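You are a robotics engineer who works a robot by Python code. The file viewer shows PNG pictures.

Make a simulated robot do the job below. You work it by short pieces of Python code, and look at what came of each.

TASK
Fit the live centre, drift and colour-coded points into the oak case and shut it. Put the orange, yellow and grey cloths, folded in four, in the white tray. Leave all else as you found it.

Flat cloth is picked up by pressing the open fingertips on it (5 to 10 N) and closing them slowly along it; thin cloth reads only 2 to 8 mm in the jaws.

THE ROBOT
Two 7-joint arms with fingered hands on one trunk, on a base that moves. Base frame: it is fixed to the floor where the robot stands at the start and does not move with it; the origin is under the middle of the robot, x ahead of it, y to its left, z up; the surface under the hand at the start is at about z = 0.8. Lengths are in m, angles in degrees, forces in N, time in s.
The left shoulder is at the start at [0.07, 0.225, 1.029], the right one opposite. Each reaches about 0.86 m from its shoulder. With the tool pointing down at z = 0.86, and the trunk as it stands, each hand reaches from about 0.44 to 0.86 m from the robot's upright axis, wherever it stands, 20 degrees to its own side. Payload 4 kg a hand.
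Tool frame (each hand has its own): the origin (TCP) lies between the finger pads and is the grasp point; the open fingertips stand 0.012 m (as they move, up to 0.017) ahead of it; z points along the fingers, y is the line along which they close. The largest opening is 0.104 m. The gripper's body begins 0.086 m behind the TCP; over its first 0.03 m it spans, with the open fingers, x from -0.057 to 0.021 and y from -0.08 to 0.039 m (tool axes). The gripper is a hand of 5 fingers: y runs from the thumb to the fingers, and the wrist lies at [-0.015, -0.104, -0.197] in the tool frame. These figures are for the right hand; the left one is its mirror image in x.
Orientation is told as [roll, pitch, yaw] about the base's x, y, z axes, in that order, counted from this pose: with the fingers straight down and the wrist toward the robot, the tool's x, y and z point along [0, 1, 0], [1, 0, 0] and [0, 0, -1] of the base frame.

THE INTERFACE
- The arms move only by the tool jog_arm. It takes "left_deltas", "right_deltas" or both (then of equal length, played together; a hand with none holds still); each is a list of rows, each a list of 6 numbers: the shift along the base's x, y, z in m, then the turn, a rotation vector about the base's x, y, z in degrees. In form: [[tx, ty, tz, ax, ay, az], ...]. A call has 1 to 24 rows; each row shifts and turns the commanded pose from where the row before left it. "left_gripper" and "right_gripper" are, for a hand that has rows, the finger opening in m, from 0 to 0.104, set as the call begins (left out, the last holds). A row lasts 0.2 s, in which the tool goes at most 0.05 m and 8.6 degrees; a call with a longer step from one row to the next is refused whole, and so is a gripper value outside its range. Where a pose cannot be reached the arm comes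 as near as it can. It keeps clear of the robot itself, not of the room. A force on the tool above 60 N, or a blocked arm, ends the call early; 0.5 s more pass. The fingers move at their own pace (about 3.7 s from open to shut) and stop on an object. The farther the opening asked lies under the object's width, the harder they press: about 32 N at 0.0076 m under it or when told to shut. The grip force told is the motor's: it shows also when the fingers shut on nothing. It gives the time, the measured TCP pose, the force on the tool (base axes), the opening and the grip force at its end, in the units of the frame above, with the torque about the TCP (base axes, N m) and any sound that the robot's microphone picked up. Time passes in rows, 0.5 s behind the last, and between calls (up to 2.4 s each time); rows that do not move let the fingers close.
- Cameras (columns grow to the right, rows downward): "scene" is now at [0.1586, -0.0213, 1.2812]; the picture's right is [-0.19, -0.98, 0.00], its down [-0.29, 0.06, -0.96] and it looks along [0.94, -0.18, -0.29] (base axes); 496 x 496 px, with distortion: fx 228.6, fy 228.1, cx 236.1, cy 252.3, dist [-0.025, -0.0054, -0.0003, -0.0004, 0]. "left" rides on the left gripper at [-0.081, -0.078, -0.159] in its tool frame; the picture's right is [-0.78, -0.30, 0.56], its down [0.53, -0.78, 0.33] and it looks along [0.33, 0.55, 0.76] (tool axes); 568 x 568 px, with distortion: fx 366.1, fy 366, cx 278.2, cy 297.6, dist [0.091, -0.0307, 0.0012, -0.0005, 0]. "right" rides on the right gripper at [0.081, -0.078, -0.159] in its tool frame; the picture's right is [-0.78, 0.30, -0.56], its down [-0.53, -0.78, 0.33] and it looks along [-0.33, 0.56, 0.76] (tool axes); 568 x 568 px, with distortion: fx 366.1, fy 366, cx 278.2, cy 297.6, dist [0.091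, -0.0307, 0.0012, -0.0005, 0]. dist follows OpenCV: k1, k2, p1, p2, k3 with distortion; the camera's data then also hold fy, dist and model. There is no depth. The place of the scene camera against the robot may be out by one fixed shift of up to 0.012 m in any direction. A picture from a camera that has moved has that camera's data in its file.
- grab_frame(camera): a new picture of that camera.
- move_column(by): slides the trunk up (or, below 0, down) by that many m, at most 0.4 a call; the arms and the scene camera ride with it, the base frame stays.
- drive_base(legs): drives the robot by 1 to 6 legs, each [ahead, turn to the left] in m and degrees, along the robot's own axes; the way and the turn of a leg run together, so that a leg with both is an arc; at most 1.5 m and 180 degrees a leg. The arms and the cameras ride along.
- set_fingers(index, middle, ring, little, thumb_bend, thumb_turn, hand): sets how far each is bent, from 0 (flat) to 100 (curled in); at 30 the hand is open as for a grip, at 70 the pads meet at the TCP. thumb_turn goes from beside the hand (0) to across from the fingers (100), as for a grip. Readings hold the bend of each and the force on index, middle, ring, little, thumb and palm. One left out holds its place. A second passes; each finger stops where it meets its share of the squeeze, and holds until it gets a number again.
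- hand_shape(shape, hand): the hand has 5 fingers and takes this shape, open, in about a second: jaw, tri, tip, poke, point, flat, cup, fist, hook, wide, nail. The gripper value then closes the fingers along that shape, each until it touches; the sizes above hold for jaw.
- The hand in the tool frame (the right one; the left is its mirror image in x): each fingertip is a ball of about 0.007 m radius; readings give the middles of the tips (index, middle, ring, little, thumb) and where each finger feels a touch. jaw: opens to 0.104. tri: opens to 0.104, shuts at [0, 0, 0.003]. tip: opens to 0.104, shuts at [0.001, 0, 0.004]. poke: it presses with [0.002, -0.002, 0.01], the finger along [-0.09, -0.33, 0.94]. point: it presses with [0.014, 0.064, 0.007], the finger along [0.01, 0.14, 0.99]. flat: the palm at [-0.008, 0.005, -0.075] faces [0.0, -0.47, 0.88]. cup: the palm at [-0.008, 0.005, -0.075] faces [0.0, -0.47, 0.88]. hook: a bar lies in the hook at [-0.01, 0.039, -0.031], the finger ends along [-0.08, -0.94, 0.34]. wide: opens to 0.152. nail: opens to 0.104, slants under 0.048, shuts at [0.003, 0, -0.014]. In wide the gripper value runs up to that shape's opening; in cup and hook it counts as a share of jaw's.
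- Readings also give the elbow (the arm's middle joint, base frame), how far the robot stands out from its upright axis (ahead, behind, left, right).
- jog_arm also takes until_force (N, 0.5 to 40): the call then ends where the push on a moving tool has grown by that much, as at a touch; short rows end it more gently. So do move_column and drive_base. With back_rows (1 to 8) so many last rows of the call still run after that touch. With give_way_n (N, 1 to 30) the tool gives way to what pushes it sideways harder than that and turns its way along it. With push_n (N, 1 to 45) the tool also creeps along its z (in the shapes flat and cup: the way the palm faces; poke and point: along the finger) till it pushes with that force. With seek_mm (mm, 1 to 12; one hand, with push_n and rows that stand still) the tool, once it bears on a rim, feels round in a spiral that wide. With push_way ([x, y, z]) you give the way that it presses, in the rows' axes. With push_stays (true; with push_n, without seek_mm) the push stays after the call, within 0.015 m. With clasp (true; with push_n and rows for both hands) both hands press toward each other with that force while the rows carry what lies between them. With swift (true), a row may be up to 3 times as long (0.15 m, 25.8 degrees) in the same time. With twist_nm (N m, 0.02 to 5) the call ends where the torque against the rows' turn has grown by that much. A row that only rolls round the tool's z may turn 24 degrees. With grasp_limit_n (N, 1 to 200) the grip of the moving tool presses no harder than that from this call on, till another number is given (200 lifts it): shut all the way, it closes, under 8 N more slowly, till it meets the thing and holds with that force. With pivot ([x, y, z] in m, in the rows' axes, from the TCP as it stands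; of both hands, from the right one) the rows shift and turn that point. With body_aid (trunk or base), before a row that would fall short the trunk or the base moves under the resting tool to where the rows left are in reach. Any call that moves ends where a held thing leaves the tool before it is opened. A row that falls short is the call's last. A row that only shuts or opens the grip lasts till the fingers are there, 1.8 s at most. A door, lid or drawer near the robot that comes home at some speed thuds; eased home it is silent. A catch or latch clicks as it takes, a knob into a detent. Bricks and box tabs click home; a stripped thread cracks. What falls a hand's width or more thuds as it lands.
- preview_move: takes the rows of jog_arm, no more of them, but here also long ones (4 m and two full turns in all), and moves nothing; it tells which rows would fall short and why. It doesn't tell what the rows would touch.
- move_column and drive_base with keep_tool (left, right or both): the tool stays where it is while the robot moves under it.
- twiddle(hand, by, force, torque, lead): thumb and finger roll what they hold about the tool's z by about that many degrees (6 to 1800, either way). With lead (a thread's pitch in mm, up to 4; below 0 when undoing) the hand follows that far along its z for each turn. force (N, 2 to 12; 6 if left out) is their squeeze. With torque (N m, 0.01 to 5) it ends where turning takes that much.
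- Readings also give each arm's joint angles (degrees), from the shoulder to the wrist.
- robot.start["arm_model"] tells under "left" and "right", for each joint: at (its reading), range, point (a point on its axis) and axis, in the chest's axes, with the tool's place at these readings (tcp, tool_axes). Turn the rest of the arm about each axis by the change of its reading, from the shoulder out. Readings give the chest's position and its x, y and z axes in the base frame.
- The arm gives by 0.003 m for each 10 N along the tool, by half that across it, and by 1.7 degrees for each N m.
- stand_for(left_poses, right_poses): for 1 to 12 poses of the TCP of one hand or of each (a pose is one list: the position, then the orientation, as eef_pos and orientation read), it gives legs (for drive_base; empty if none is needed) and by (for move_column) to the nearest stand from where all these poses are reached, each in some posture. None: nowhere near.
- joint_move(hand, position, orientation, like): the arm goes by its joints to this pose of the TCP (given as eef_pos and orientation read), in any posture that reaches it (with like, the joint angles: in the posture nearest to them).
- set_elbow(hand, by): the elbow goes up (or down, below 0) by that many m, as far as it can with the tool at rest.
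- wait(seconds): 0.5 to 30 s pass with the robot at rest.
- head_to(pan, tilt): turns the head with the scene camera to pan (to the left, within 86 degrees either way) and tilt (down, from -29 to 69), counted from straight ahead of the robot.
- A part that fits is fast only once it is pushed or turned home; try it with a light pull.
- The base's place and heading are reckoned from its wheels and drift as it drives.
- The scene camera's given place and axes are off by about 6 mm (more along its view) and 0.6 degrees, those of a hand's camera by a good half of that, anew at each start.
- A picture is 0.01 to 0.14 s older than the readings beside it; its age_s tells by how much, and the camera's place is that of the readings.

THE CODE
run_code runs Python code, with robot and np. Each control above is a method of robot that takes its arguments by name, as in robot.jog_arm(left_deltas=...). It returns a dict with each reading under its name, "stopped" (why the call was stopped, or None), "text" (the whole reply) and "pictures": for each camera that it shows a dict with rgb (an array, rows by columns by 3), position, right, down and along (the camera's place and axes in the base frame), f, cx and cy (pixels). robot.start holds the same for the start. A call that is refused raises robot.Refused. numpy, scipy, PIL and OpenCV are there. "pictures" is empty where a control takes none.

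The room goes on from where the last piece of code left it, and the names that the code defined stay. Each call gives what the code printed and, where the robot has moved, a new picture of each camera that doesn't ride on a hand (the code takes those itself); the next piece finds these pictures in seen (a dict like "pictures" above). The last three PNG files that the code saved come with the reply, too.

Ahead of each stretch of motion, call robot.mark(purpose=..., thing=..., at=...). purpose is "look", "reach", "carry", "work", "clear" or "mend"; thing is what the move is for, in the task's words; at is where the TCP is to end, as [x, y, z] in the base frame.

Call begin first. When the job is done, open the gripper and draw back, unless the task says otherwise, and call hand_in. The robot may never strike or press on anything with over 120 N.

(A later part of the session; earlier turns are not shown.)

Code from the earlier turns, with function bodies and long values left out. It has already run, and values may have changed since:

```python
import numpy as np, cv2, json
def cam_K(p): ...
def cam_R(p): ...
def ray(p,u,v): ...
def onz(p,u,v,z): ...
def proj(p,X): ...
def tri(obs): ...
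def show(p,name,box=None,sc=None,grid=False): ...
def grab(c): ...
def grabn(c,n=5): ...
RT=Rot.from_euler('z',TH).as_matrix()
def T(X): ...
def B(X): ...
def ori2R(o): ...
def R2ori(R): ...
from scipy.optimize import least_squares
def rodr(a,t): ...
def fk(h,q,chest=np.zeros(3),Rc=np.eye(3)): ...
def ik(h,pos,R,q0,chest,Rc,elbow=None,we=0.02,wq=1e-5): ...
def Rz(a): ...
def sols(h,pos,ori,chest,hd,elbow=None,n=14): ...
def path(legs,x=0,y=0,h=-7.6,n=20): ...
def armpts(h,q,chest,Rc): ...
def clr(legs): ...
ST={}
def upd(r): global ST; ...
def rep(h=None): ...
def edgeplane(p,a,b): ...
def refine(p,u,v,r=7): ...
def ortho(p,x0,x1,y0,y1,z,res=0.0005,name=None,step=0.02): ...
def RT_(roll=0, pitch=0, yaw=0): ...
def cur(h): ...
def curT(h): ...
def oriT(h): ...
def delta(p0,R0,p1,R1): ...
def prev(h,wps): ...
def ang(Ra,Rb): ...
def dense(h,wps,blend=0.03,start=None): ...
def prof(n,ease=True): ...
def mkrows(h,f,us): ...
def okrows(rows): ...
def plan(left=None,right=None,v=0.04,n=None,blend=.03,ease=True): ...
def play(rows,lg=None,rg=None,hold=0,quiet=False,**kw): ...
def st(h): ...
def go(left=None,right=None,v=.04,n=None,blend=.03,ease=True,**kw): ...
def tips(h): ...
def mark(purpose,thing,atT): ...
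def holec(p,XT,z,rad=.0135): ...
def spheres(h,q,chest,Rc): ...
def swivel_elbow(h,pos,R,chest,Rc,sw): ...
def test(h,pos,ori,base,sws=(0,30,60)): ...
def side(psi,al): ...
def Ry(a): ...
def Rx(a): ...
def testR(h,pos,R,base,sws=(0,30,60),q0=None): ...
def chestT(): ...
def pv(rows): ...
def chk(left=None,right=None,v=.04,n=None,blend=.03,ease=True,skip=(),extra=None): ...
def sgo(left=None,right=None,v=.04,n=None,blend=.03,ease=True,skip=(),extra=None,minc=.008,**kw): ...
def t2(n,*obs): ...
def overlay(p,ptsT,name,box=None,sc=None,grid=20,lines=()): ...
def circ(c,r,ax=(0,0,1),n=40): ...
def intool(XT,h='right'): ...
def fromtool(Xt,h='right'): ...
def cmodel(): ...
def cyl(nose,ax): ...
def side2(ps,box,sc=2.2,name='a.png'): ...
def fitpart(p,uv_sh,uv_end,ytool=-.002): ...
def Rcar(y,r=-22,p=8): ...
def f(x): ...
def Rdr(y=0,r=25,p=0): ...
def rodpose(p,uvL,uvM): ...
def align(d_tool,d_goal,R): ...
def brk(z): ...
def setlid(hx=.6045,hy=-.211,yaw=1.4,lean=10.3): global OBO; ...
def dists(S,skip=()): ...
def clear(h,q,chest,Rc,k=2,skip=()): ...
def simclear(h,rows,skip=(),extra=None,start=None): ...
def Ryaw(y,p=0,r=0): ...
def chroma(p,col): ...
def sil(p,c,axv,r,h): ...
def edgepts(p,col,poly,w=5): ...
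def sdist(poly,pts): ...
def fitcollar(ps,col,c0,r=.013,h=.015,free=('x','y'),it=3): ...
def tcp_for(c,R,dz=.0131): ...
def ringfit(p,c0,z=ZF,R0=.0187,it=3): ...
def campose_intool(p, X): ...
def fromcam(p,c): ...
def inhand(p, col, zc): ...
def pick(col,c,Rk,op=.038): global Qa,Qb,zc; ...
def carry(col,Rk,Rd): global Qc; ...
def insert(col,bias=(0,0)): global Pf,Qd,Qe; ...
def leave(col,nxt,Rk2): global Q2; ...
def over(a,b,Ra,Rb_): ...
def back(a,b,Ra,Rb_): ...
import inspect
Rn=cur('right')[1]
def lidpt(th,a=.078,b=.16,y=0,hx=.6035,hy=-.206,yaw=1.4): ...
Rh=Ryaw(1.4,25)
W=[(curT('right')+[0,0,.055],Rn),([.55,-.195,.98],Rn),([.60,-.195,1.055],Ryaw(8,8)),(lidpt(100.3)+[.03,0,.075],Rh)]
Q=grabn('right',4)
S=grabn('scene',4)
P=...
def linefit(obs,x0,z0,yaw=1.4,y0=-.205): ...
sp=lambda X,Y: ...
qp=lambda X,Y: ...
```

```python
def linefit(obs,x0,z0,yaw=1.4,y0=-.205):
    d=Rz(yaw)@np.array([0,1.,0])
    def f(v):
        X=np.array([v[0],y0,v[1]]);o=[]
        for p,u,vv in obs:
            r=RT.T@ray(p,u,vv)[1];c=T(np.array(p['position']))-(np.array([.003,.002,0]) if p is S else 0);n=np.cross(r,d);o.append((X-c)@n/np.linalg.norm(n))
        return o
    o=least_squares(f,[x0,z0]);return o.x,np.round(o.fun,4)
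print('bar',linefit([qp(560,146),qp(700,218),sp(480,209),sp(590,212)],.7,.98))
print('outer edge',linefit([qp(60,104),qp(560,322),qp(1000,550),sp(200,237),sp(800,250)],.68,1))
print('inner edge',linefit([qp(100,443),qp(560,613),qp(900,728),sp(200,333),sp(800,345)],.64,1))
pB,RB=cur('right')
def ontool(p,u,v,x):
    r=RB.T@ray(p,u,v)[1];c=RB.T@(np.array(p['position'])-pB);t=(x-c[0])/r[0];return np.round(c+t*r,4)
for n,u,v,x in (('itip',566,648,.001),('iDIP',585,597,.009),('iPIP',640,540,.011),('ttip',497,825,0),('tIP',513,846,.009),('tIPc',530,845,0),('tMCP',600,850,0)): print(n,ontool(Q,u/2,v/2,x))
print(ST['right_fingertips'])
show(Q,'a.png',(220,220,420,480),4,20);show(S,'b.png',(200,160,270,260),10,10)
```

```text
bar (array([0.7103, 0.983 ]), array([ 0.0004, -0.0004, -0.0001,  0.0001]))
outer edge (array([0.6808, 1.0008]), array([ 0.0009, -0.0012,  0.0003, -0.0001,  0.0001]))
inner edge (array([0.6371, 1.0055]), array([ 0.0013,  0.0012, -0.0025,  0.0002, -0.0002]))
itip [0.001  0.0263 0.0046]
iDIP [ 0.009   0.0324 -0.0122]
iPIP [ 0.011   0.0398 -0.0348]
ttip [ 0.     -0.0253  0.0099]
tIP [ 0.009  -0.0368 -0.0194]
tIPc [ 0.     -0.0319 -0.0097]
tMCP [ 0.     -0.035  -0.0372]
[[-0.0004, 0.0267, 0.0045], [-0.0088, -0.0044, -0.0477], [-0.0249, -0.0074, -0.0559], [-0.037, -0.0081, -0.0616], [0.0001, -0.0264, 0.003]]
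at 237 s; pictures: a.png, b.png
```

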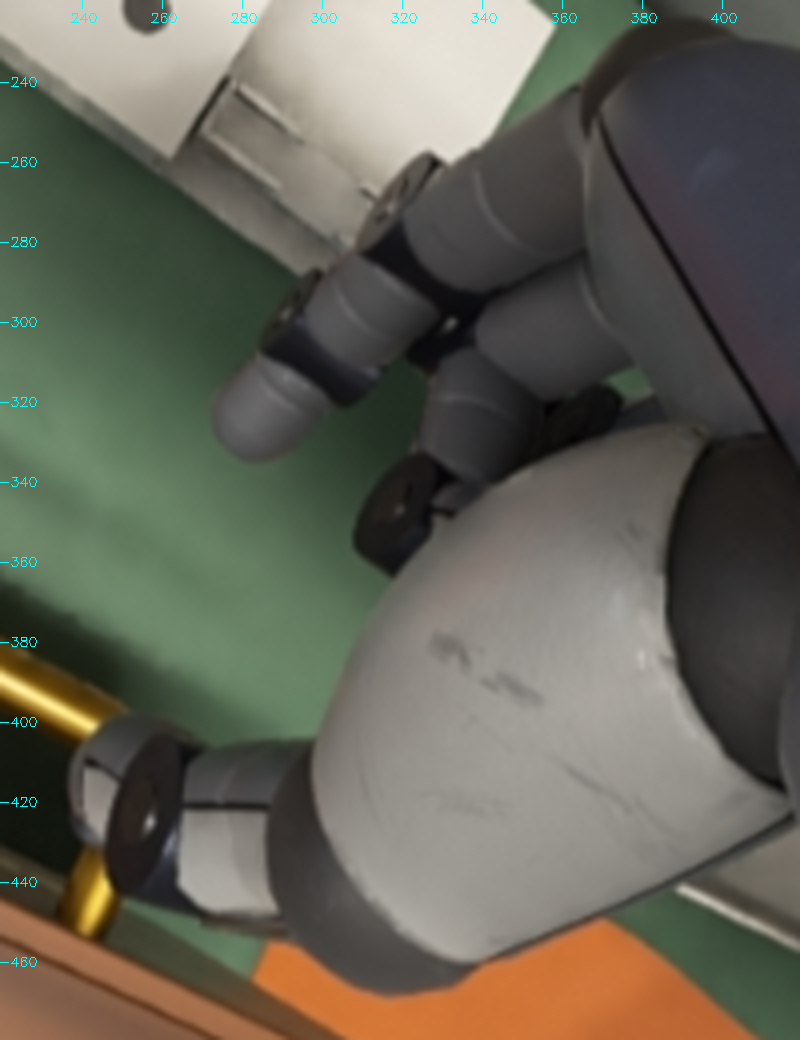

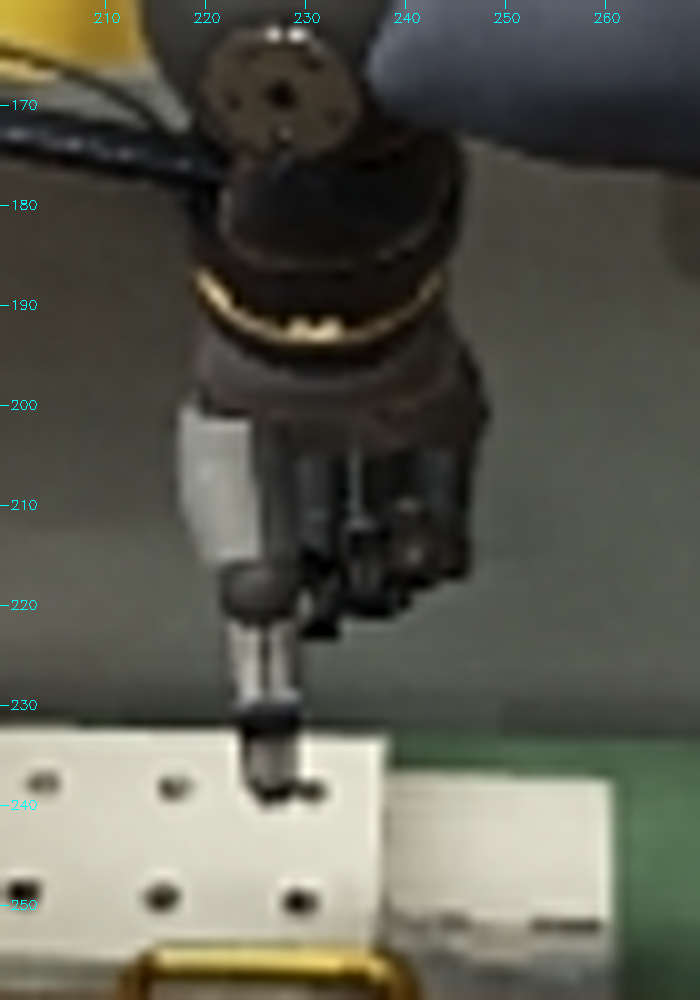

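```python
HX,HZ=.6035,.835
dx,dz=.7103-HX,.983-HZ;t=np.radians(100.3)
aB=dx*np.sin(t)+dz*np.cos(t);bB=-dx*np.cos(t)+dz*np.sin(t);print(aB,bB)
YG=.016
def barT(th): return lidpt(th,aB,bB,YG)
def bar_tcp(th,p,dep=.007,back=0):
    R=Ryaw(1.4,p);return barT(th)+(RT.T@R)@np.array([0,0,dep-back]),R
upd(robot.hand_shape(shape='jaw',hand='right'))
W=[bar_tcp(100.3,42,back=.04)]
rows,ok,m=chk(right=W,n=9)
print(pv(plan(right=W+[bar_tcp(100.3,42)]+[bar_tcp(t,20+22*t/100) for t in (90,80,70,60,50,40,30,20,10,0)],v=.04)))
assert ok
play(rows,rg=.022,hold=3,grasp_limit_n=20)
Q=grabn('right',3);print(ST['right_fingertips'])
overlay(Q,np.array([lidpt(100.3,aB,bB,y) for y in np.arange(-.04,.041,.01)]),'a.png',(100,250,400,500))
```

```text
0.07861619421408253 0.16471106218859033
9 rows: every row is in reach
   right [(0.036, 'lidback', 'finger', 8), (0.036, 'lidtop', 'finger', 8), (0.041, 'shelf', 'cam', 8), (0.043, 'cloths', 'fore', 8)] [81, 50, -92, 86, 90, -83, 71] [0.68, -0.49, 1.27]
every row is in reach
R T [ 0.7324 -0.1866  1.0072] ori [-0.1 42.   1.4] F [ 0.6  0.  -0.2] op 0.0223 gf 0.1 ff [0.0, 0.1, 0.0, 0.1, 0.0, 0.0] el [ 0.676 -0.486  1.272] q [81, 50, -91, 86, 89, -83, 71]
t 240.6 stopped None ["right joints allow a turn about the tool's z of: [80.0, -130.0]"]
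[[0.0062, 0.0182, 0.0039], [-0.0108, 0.018, 0.0041], [-0.0265, 0.0186, -0.0007], [-0.0426, 0.0215, -0.0121], [0.0004, -0.0202, 0.0028]]
at 241 s; pictures: scene, a.png
```

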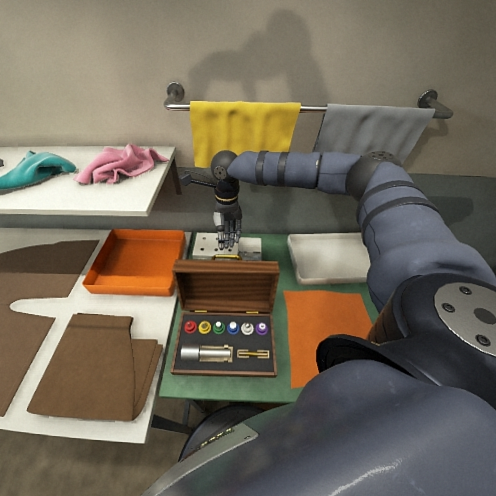

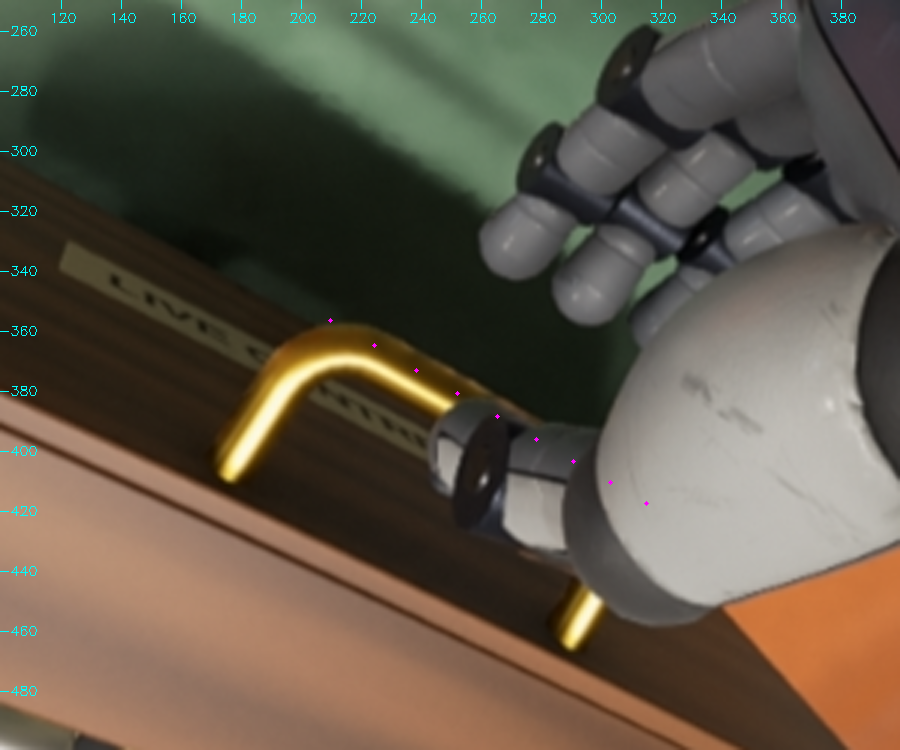

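```python
p0,R0=bar_tcp(100.3,42)
go(right=[(p0,R0)],n=5,until_force=7)
Q=grabn('right',2)
if not ST['stopped']:
    go(right=[(p0,R0)],n=1,hold=3,rg=0.0,grasp_limit_n=20)
print(ST['right_fingertips'],ST.get('right_touch'))
Q1=grabn('right',3);side2((Q,Q1),(170,270,370,470),sc=3.6)
```

```text
R T [ 0.7048 -0.1882  0.9776] ori [-0.1 41.9  1.4] F [ 0.3 -0.5  0.3] op 0.0223 gf 0.1 ff [0.0, 0.0, 0.0, 0.0, 0.0, 0.0] el [ 0.673 -0.493  1.26 ] q [78, 51, -92, 91, 87, -80, 75]
t 242.8 stopped None ["right joints allow a turn about the tool's z of: [90.0, -140.0]"]
R T [ 0.7052 -0.1878  0.9775] ori [ 0.6 42.   1.4] F [-0.9 -1.3 -1. ] op 0.0011 gf 14.1 ff [0.1, 0.0, 0.3, 0.2, 0.9, 0.1] el [ 0.674 -0.494  1.265] q [79, 51, -95, 92, 88, -78, 75]
t 244.0 stopped None ["right joints allow a turn about the tool's z of: [90.0, -140.0]"]
[[0.0064, 0.0052, 0.0044], [-0.0108, 0.0041, 0.0046], [-0.0276, 0.0037, 0.0009], [-0.043, 0.0062, -0.0117], [0.0002, -0.0114, 0.003]] [None, None, [-0.0265, -0.0002, -0.0035], None, [0.0005, -0.008, -0.0047]]
at 244 s; pictures: scene, a.png
```

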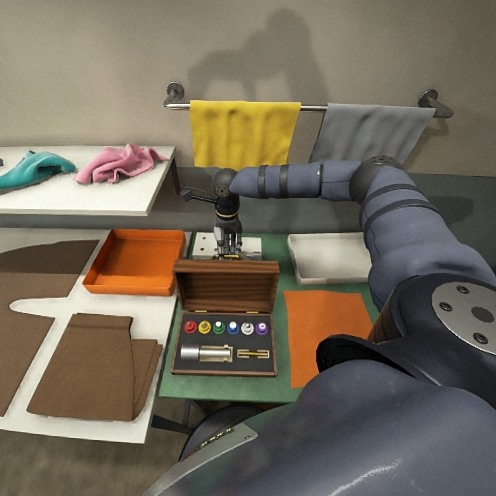

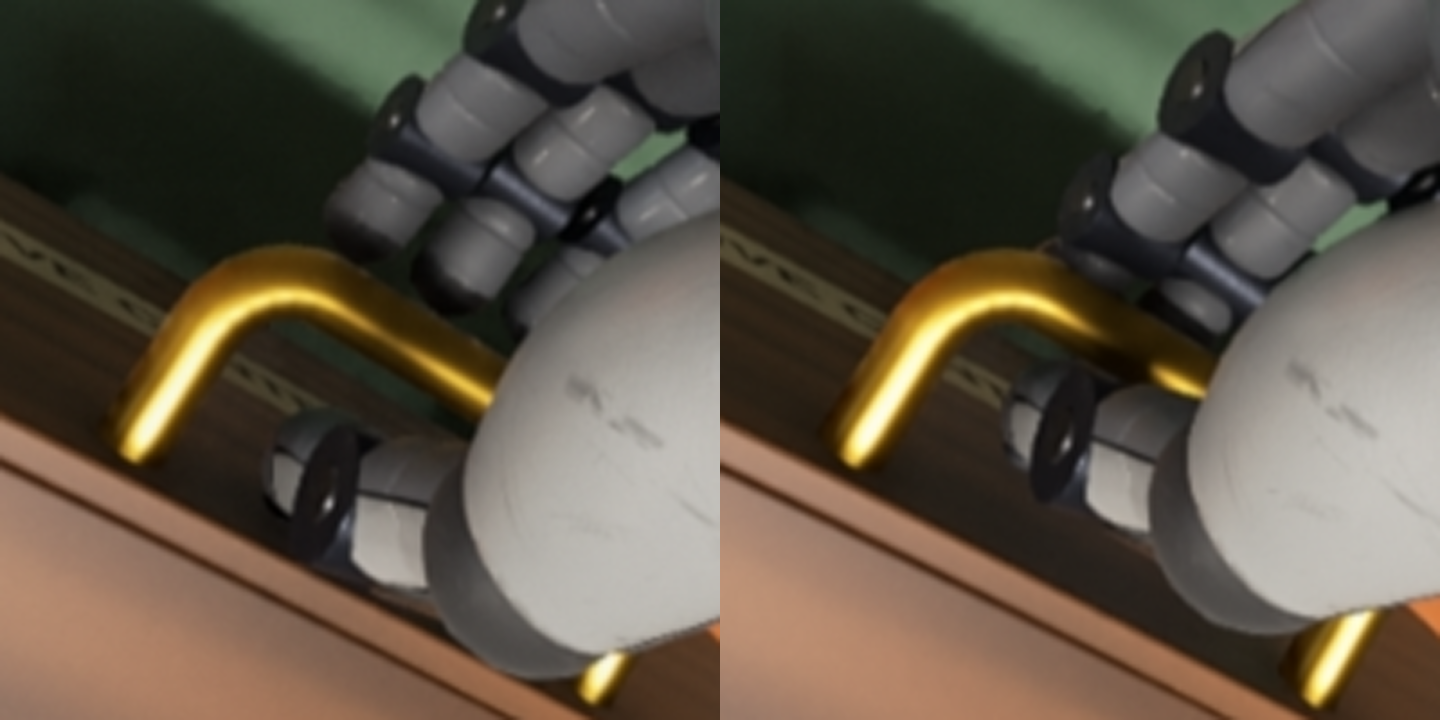

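```python
def bar_tcp(th,p,dep=.007,back=0):
    R=Ryaw(1.4,p);return barT(th)+(RT.T@R)@np.array([0,0,dep-back]),R
pit=lambda t:18+24*t/100.3
mark('work','oak case lid',bar_tcp(0,18)[0])
W=[bar_tcp(t,pit(t)) for t in np.linspace(100.3,14,19)[1:]]
rows=plan(right=W,v=.022,blend=.005);print(len(rows['right']),pv(rows))
play(rows)
print(ST['right_fingertips'],ST.get('right_touch'))
Q=grabn('right',3);S=grabn('scene',3);show(Q,'a.png',None,2);show(S,'b.png',(150,230,310,390),6)
```

```text
15 every row is in reach
R T [ 0.4637 -0.194   0.9478] ori [ 0.1 21.6  2. ] F [ 6.6 -4.2 -7.6] op 0.0 gf 19.9 ff [9.5, 0.0, 5.7, 7.6, 15.7, 0.0] el [ 0.671 -0.41   1.213] q [72, 35, -106, 138, 50, -96, 141]
t 247.5 stopped None ["right joints allow a turn about the tool's z of: [40.0, -90.0]"]
[[0.0058, 0.0045, 0.0029], [-0.0114, 0.0015, 0.0026], [-0.0293, 0.0028, 0.0011], [-0.0429, 0.0085, -0.0108], [-0.0012, -0.0042, 0.0022]] [[0.0049, 0.0033, -0.0037], None, [-0.0283, 0.0038, -0.0059], [-0.0431, 0.0054, -0.0099], [-0.0003, -0.0017, -0.003]]
at 247 s; pictures: scene, a.png, b.png
```

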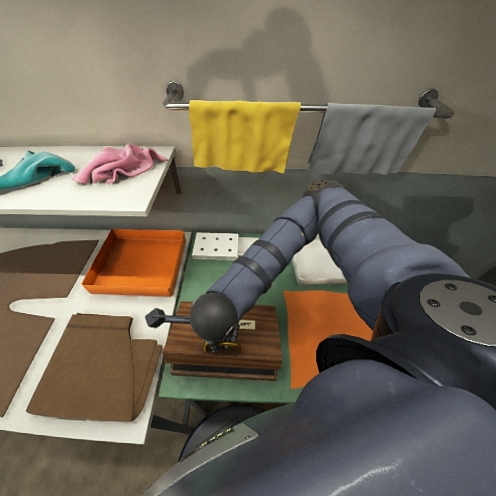

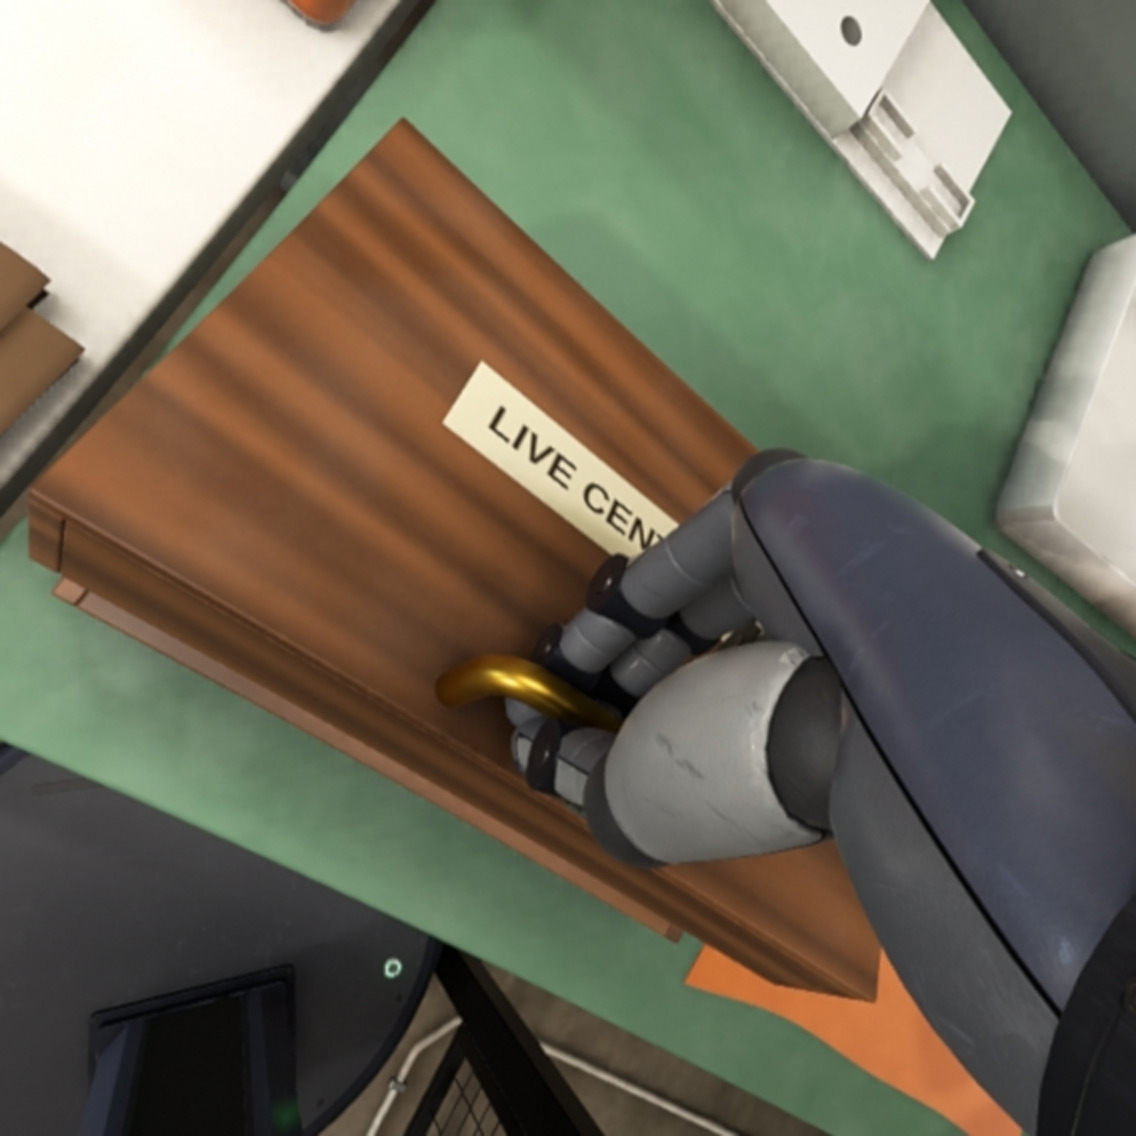

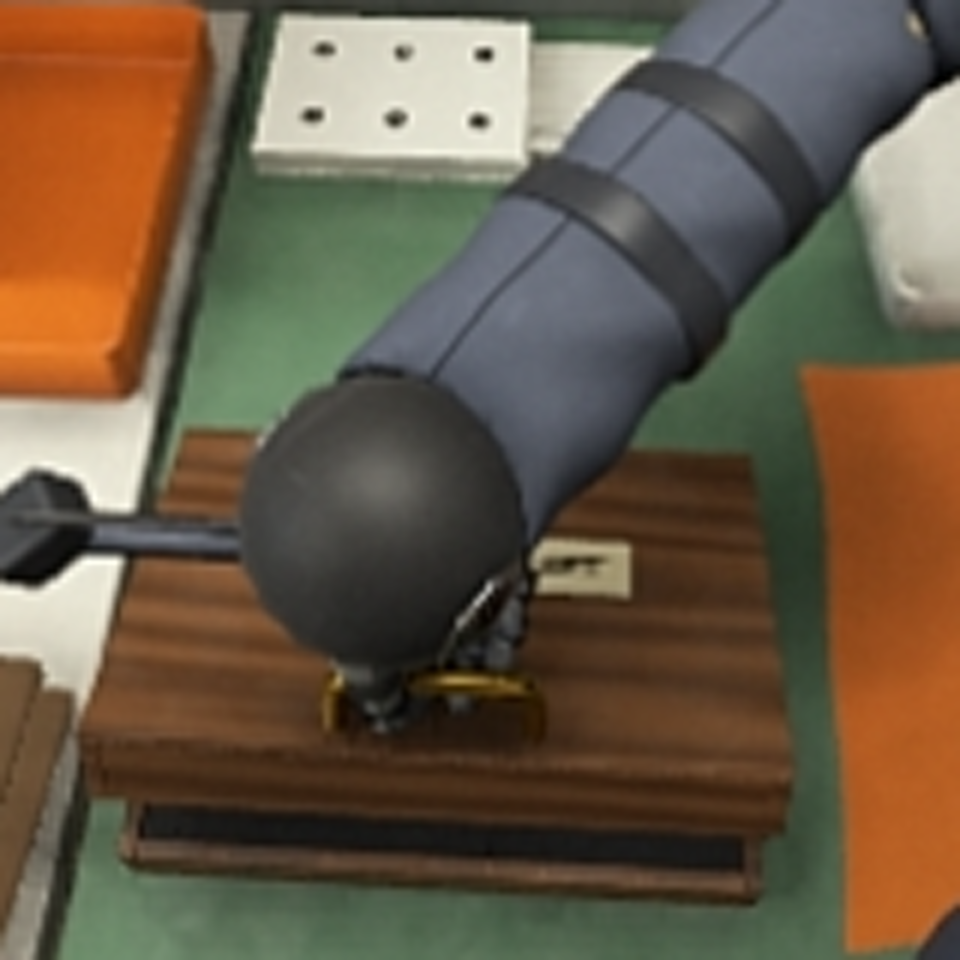

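```python
W=[(bar_tcp(t,pit(t))[0]+[.003,0,0],bar_tcp(t,pit(t))[1]) for t in (10,6,3,0)]
rows=plan(right=W,n=8,blend=.003);print(pv(rows))
play(rows)
print(ST['right_fingertips'],ST.get('right_touch'),ST['text'][-600:])
Q=grabn('right',3);S=grabn('scene',3);show(Q,'a.png',None,2);show(S,'b.png',(150,260,310,390),7)
```

```text
every row is in reach
R T [ 0.4384 -0.1936  0.9085] ori [ 0.2 18.   1.4] F [ 4.7 -0.9 -5.2] op 0.0 gf 20.3 ff [0.1, 0.1, 5.0, 8.4, 17.8, 0.0] el [ 0.655 -0.379  1.178] q [66, 28, -112, 135, 41, -99, 148]
t 249.8 stopped None ["right joints allow a turn about the tool's z of: [30.0, -360.0]"]
[[0.0053, 0.0034, 0.0033], [-0.0107, 0.0004, 0.0019], [-0.0275, 0.0016, 0.0001], [-0.0437, 0.0092, -0.0127], [-0.0004, -0.0052, 0.0026]] [None, None, [-0.0294, 0.0028, -0.0067], [-0.043, 0.0048, -0.011], [0.0001, -0.003, -0.0022]] 92, -0.0127], [-0.0004, -0.0052, 0.0026]]
right_touch: [-, -, [-0.0294, 0.0028, -0.0067], [-0.043, 0.0048, -0.011], [0.0001, -0.003, -0.0022]]
right_joint angles: [65.8, 28.3, -112.4, 135.0, 40.6, -99.4, 147.9]
right_elbow: [0.699, -0.29, 1.178]
right joints allow a turn about the tool's z of: [30.0, -360.0]
trunk travel left (down, up): [-0.802, 0.138]
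robot x, y, heading: [0.1986, -0.2606, 43.2]
stands out: [0.63, 0.27, 0.32, 0.44]
chest position: [0.2025, -0.2593, 1.3072]
chest axes: [[0.7253, 0.6884, -0.0009], [-0.6884, 0.7253, 0.0011], [0.0014, -0.0001, 1.0]]
head pan, tilt: [-33.1, 50.0]
at 250 s; pictures: scene, a.png, b.png
```

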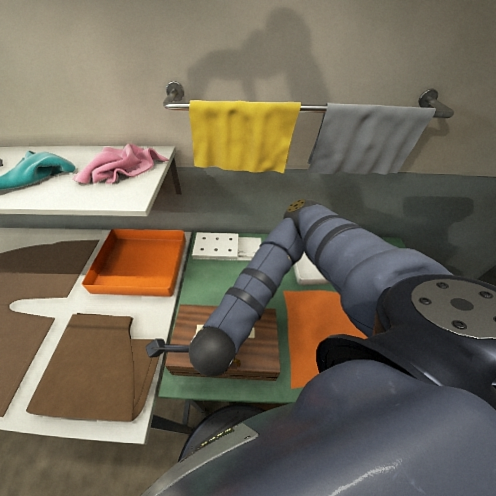

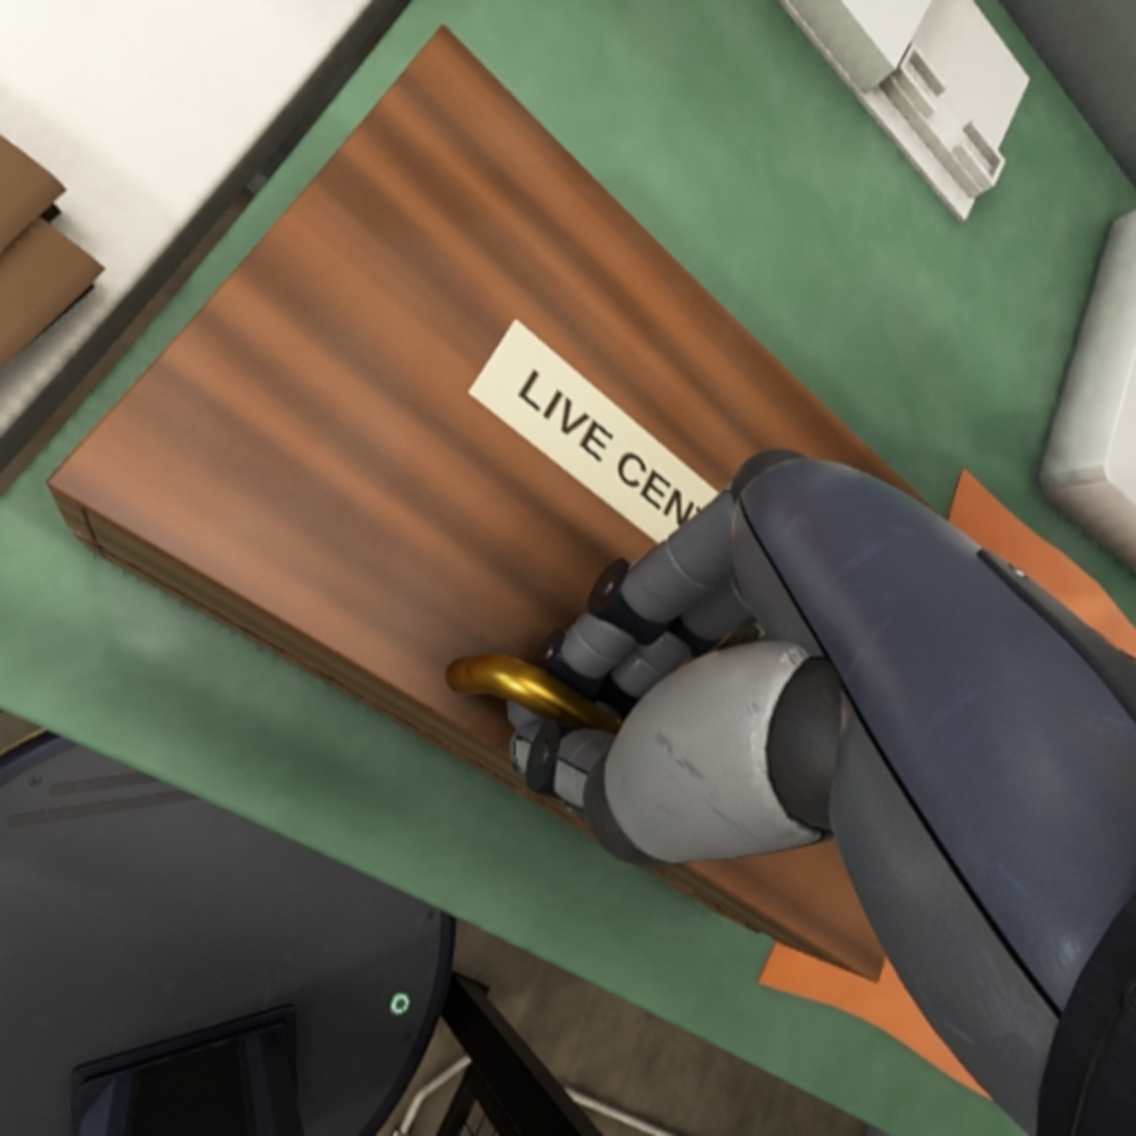

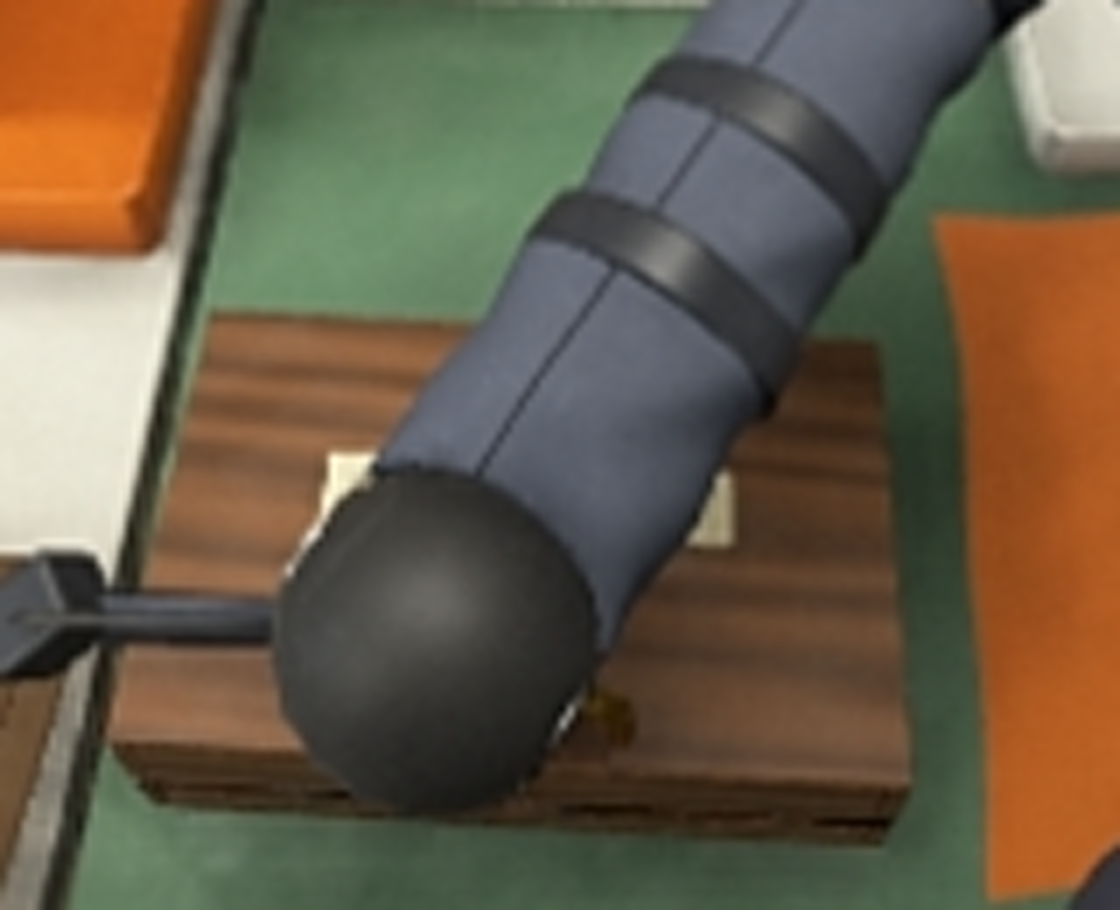

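```python
R1=Ryaw(1.4,18)
go(right=[(curT('right')+[0.0,0,-.008],R1)],n=4,hold=1)
print(ST['right_fingertips'],ST.get('right_touch'),[l for l in ST['text'].split('\n') if 'sound' in l.lower() or 'torque' in l])
Q=grabn('right',3);S=grabn('scene',3);show(Q,'a.png',(0,200,400,520),3);show(S,'b.png',(150,260,310,390),7)
```

```text
R T [ 0.4357 -0.1934  0.9013] ori [-0.  17.9  1.5] F [ 1.2 -2.9 -2.5] op 0.0 gf 20.4 ff [0.1, 0.0, 3.3, 7.3, 19.9, 0.0] el [ 0.652 -0.377  1.173] q [65, 28, -113, 134, 40, -99, 148]
t 250.8 stopped None ["right joints allow a turn about the tool's z of: [40.0, -360.0]"]
[[0.0053, 0.0034, 0.0033], [-0.0113, 0.0005, 0.0022], [-0.0275, 0.0016, 0.0001], [-0.0446, 0.0079, -0.0121], [-0.0004, -0.0052, 0.0026]] [None, None, [-0.0273, 0.0027, -0.0077], [-0.0448, 0.0037, -0.0111], [0.0001, -0.0031, -0.0039]] ['left_ft_torque: [-0.06, 0.3, 0.0]', 'right_ft_torque: [0.06, -0.09, 0.53]']
at 251 s; pictures: scene, a.png, b.png
```

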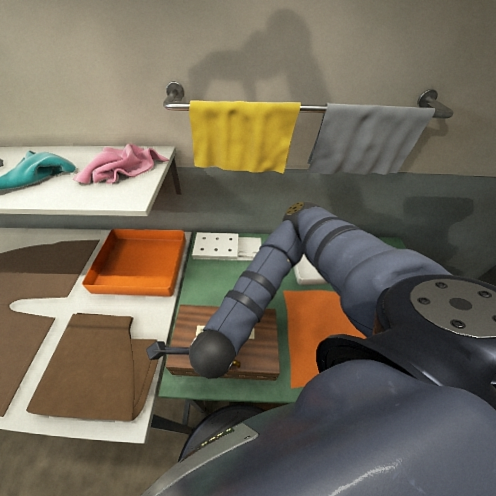

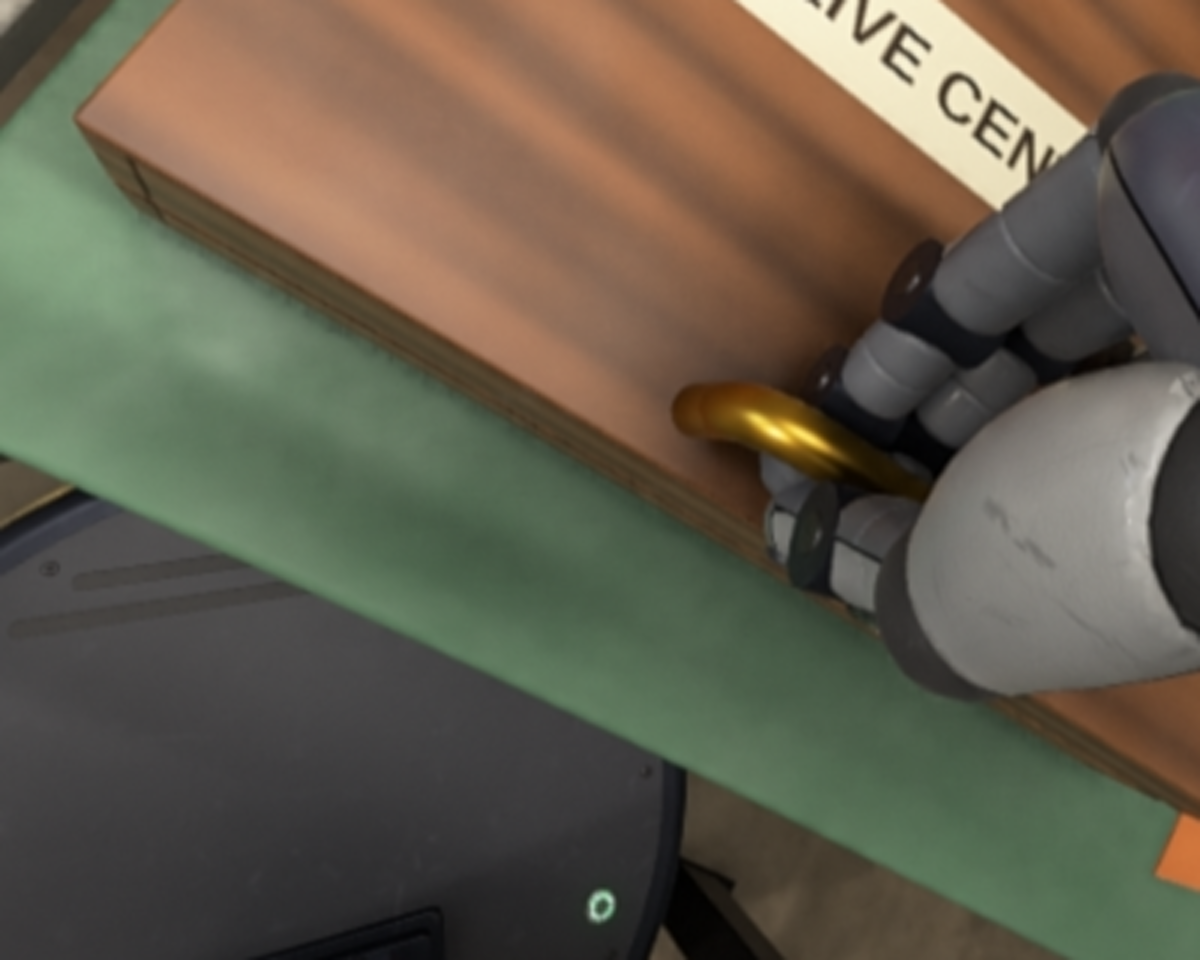

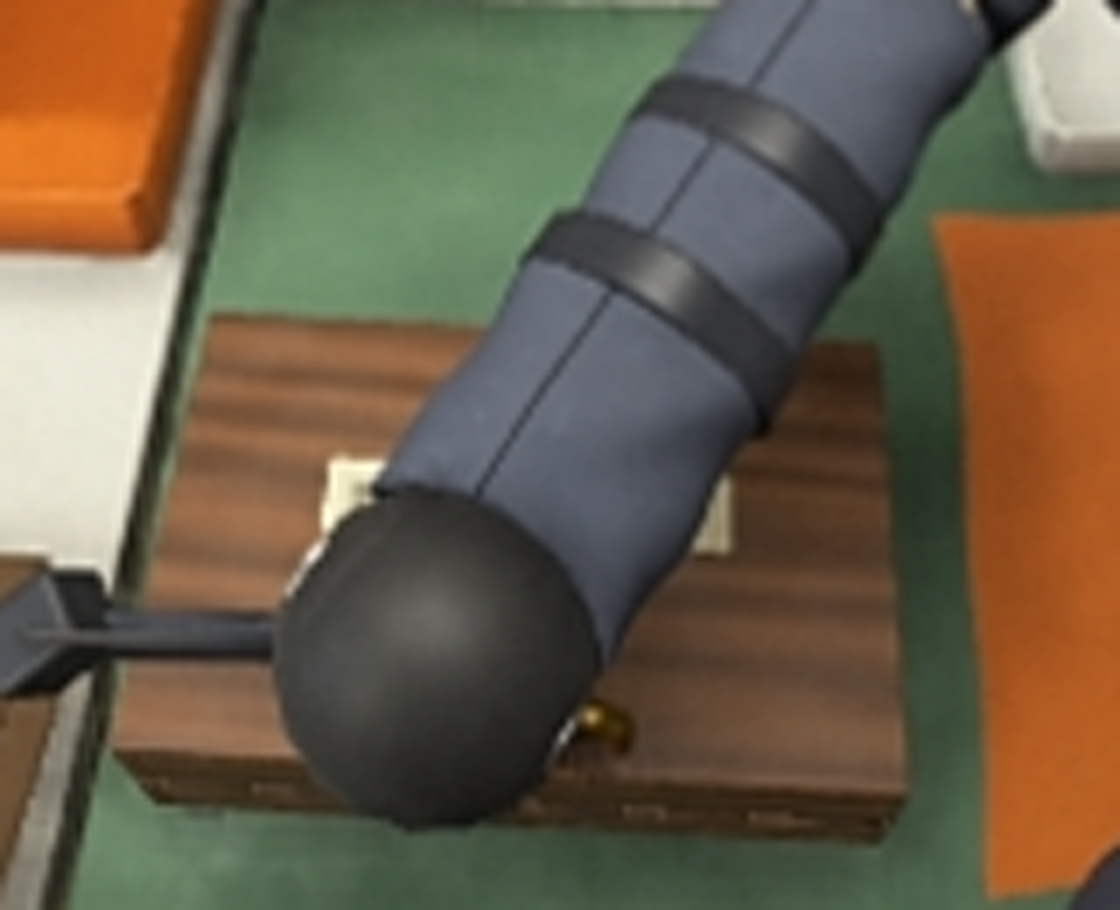

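```python
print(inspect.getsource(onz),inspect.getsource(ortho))
for n,u,v,z in (('FLb',158,803,.8005),('FRb',884,840,.8005),('FLt',113,750,.879),('FRt',908,793,.879),('RLt',212,316,.879),('RRt',878,345,.879)):
    print(n,T(onz(S,150+(u+.5)/7-.5,260+(v+.5)/7-.5,z)))
t2('FLt',(Q,77/3,200+120/3),(S,150+113/7,260+750/7))
print(T(onz(Q,142/3,200+212/3,.8005)))
```

```text
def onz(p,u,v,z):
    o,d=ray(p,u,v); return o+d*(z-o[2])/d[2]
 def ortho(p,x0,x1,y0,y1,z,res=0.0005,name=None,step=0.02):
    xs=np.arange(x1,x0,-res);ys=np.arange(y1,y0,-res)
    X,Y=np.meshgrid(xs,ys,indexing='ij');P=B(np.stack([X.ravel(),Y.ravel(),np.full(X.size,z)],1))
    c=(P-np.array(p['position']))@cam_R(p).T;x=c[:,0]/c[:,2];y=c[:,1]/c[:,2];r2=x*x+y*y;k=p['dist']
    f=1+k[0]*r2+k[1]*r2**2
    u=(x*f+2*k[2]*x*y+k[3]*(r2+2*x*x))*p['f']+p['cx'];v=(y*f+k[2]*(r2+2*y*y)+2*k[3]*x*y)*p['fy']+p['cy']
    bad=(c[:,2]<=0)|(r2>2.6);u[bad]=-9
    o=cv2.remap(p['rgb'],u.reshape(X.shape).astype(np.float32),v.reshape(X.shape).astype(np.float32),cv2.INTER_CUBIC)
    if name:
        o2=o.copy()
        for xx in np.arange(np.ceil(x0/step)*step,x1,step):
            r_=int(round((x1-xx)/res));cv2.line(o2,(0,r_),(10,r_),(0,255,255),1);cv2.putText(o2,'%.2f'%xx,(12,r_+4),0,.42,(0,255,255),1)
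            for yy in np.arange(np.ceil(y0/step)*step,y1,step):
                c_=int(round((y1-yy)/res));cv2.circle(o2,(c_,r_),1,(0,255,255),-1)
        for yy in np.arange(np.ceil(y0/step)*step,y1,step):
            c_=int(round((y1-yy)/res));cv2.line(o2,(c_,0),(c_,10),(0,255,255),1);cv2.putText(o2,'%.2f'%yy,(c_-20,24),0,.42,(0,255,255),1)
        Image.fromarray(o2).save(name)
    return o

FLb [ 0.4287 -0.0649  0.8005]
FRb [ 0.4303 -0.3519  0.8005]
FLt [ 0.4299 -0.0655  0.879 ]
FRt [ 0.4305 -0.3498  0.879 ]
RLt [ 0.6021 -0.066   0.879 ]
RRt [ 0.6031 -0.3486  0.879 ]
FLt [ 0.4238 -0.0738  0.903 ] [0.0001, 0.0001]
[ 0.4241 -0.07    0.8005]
at 251 s; pictures: none, as the robot has not moved
```

```python
bar0=curT('right')+(RT.T@cur('right')[1])@np.array([0,.001,-.008]);print(bar0)
def tcp_bar(b,p):
    R=Ryaw(1.4,p);return np.array(b)-(RT.T@R)@np.array([0,.001,-.008]),R
mark('carry','oak case (back to its place)',tcp_bar(bar0+[.198,0,-.004],38)[0])
W=[tcp_bar(bar0+[.003,0,-.004],34),tcp_bar(bar0+[.02,0,-.004],38),tcp_bar(bar0+[.07,0,-.004],38)]
rows=plan(right=W,v=.02,blend=.01);print(len(rows['right']),pv(rows))
play(rows,grasp_limit_n=200)
print(ST['right_fingertips'],ST.get('right_touch'),[l for l in ST['text'].split('\n') if 'sound' in l.lower() or 'torque' in l])
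Q=grabn('right',3);S=grabn('scene',3);show(Q,'a.png',None,2);show(S,'b.png',(150,260,310,390),7)
```

```text
[ 0.4391 -0.1933  0.9086]
10 every row is in reach
R T [ 0.4935 -0.1908  0.9013] ori [ 0.1 38.2  1.2] F [-18.5   0.2   4.3] op 0.0 gf 32.0 ff [0.1, 0.1, 1.8, 0.5, 40.5, 0.1] el [ 0.67  -0.468  1.218] q [70, 45, -106, 123, 62, -73, 119]
t 253.3 stopped None ["right joints allow a turn about the tool's z of: [120.0, -60.0]"]
[[0.0051, -0.0011, 0.0023], [-0.0095, -0.0029, 0.0011], [-0.0276, -0.0029, -0.0007], [-0.0423, 0.004, -0.0124], [-0.0003, -0.0076, 0.0016]] [None, None, [-0.0267, -0.0018, -0.0082], [-0.0414, -0.0003, -0.0123], [0.0004, -0.0056, -0.0042]] ['left_ft_torque: [-0.11, 0.05, -0.03]', 'right_ft_torque: [0.2, -0.27, -0.2]']
at 253 s; pictures: scene, a.png, b.png
```

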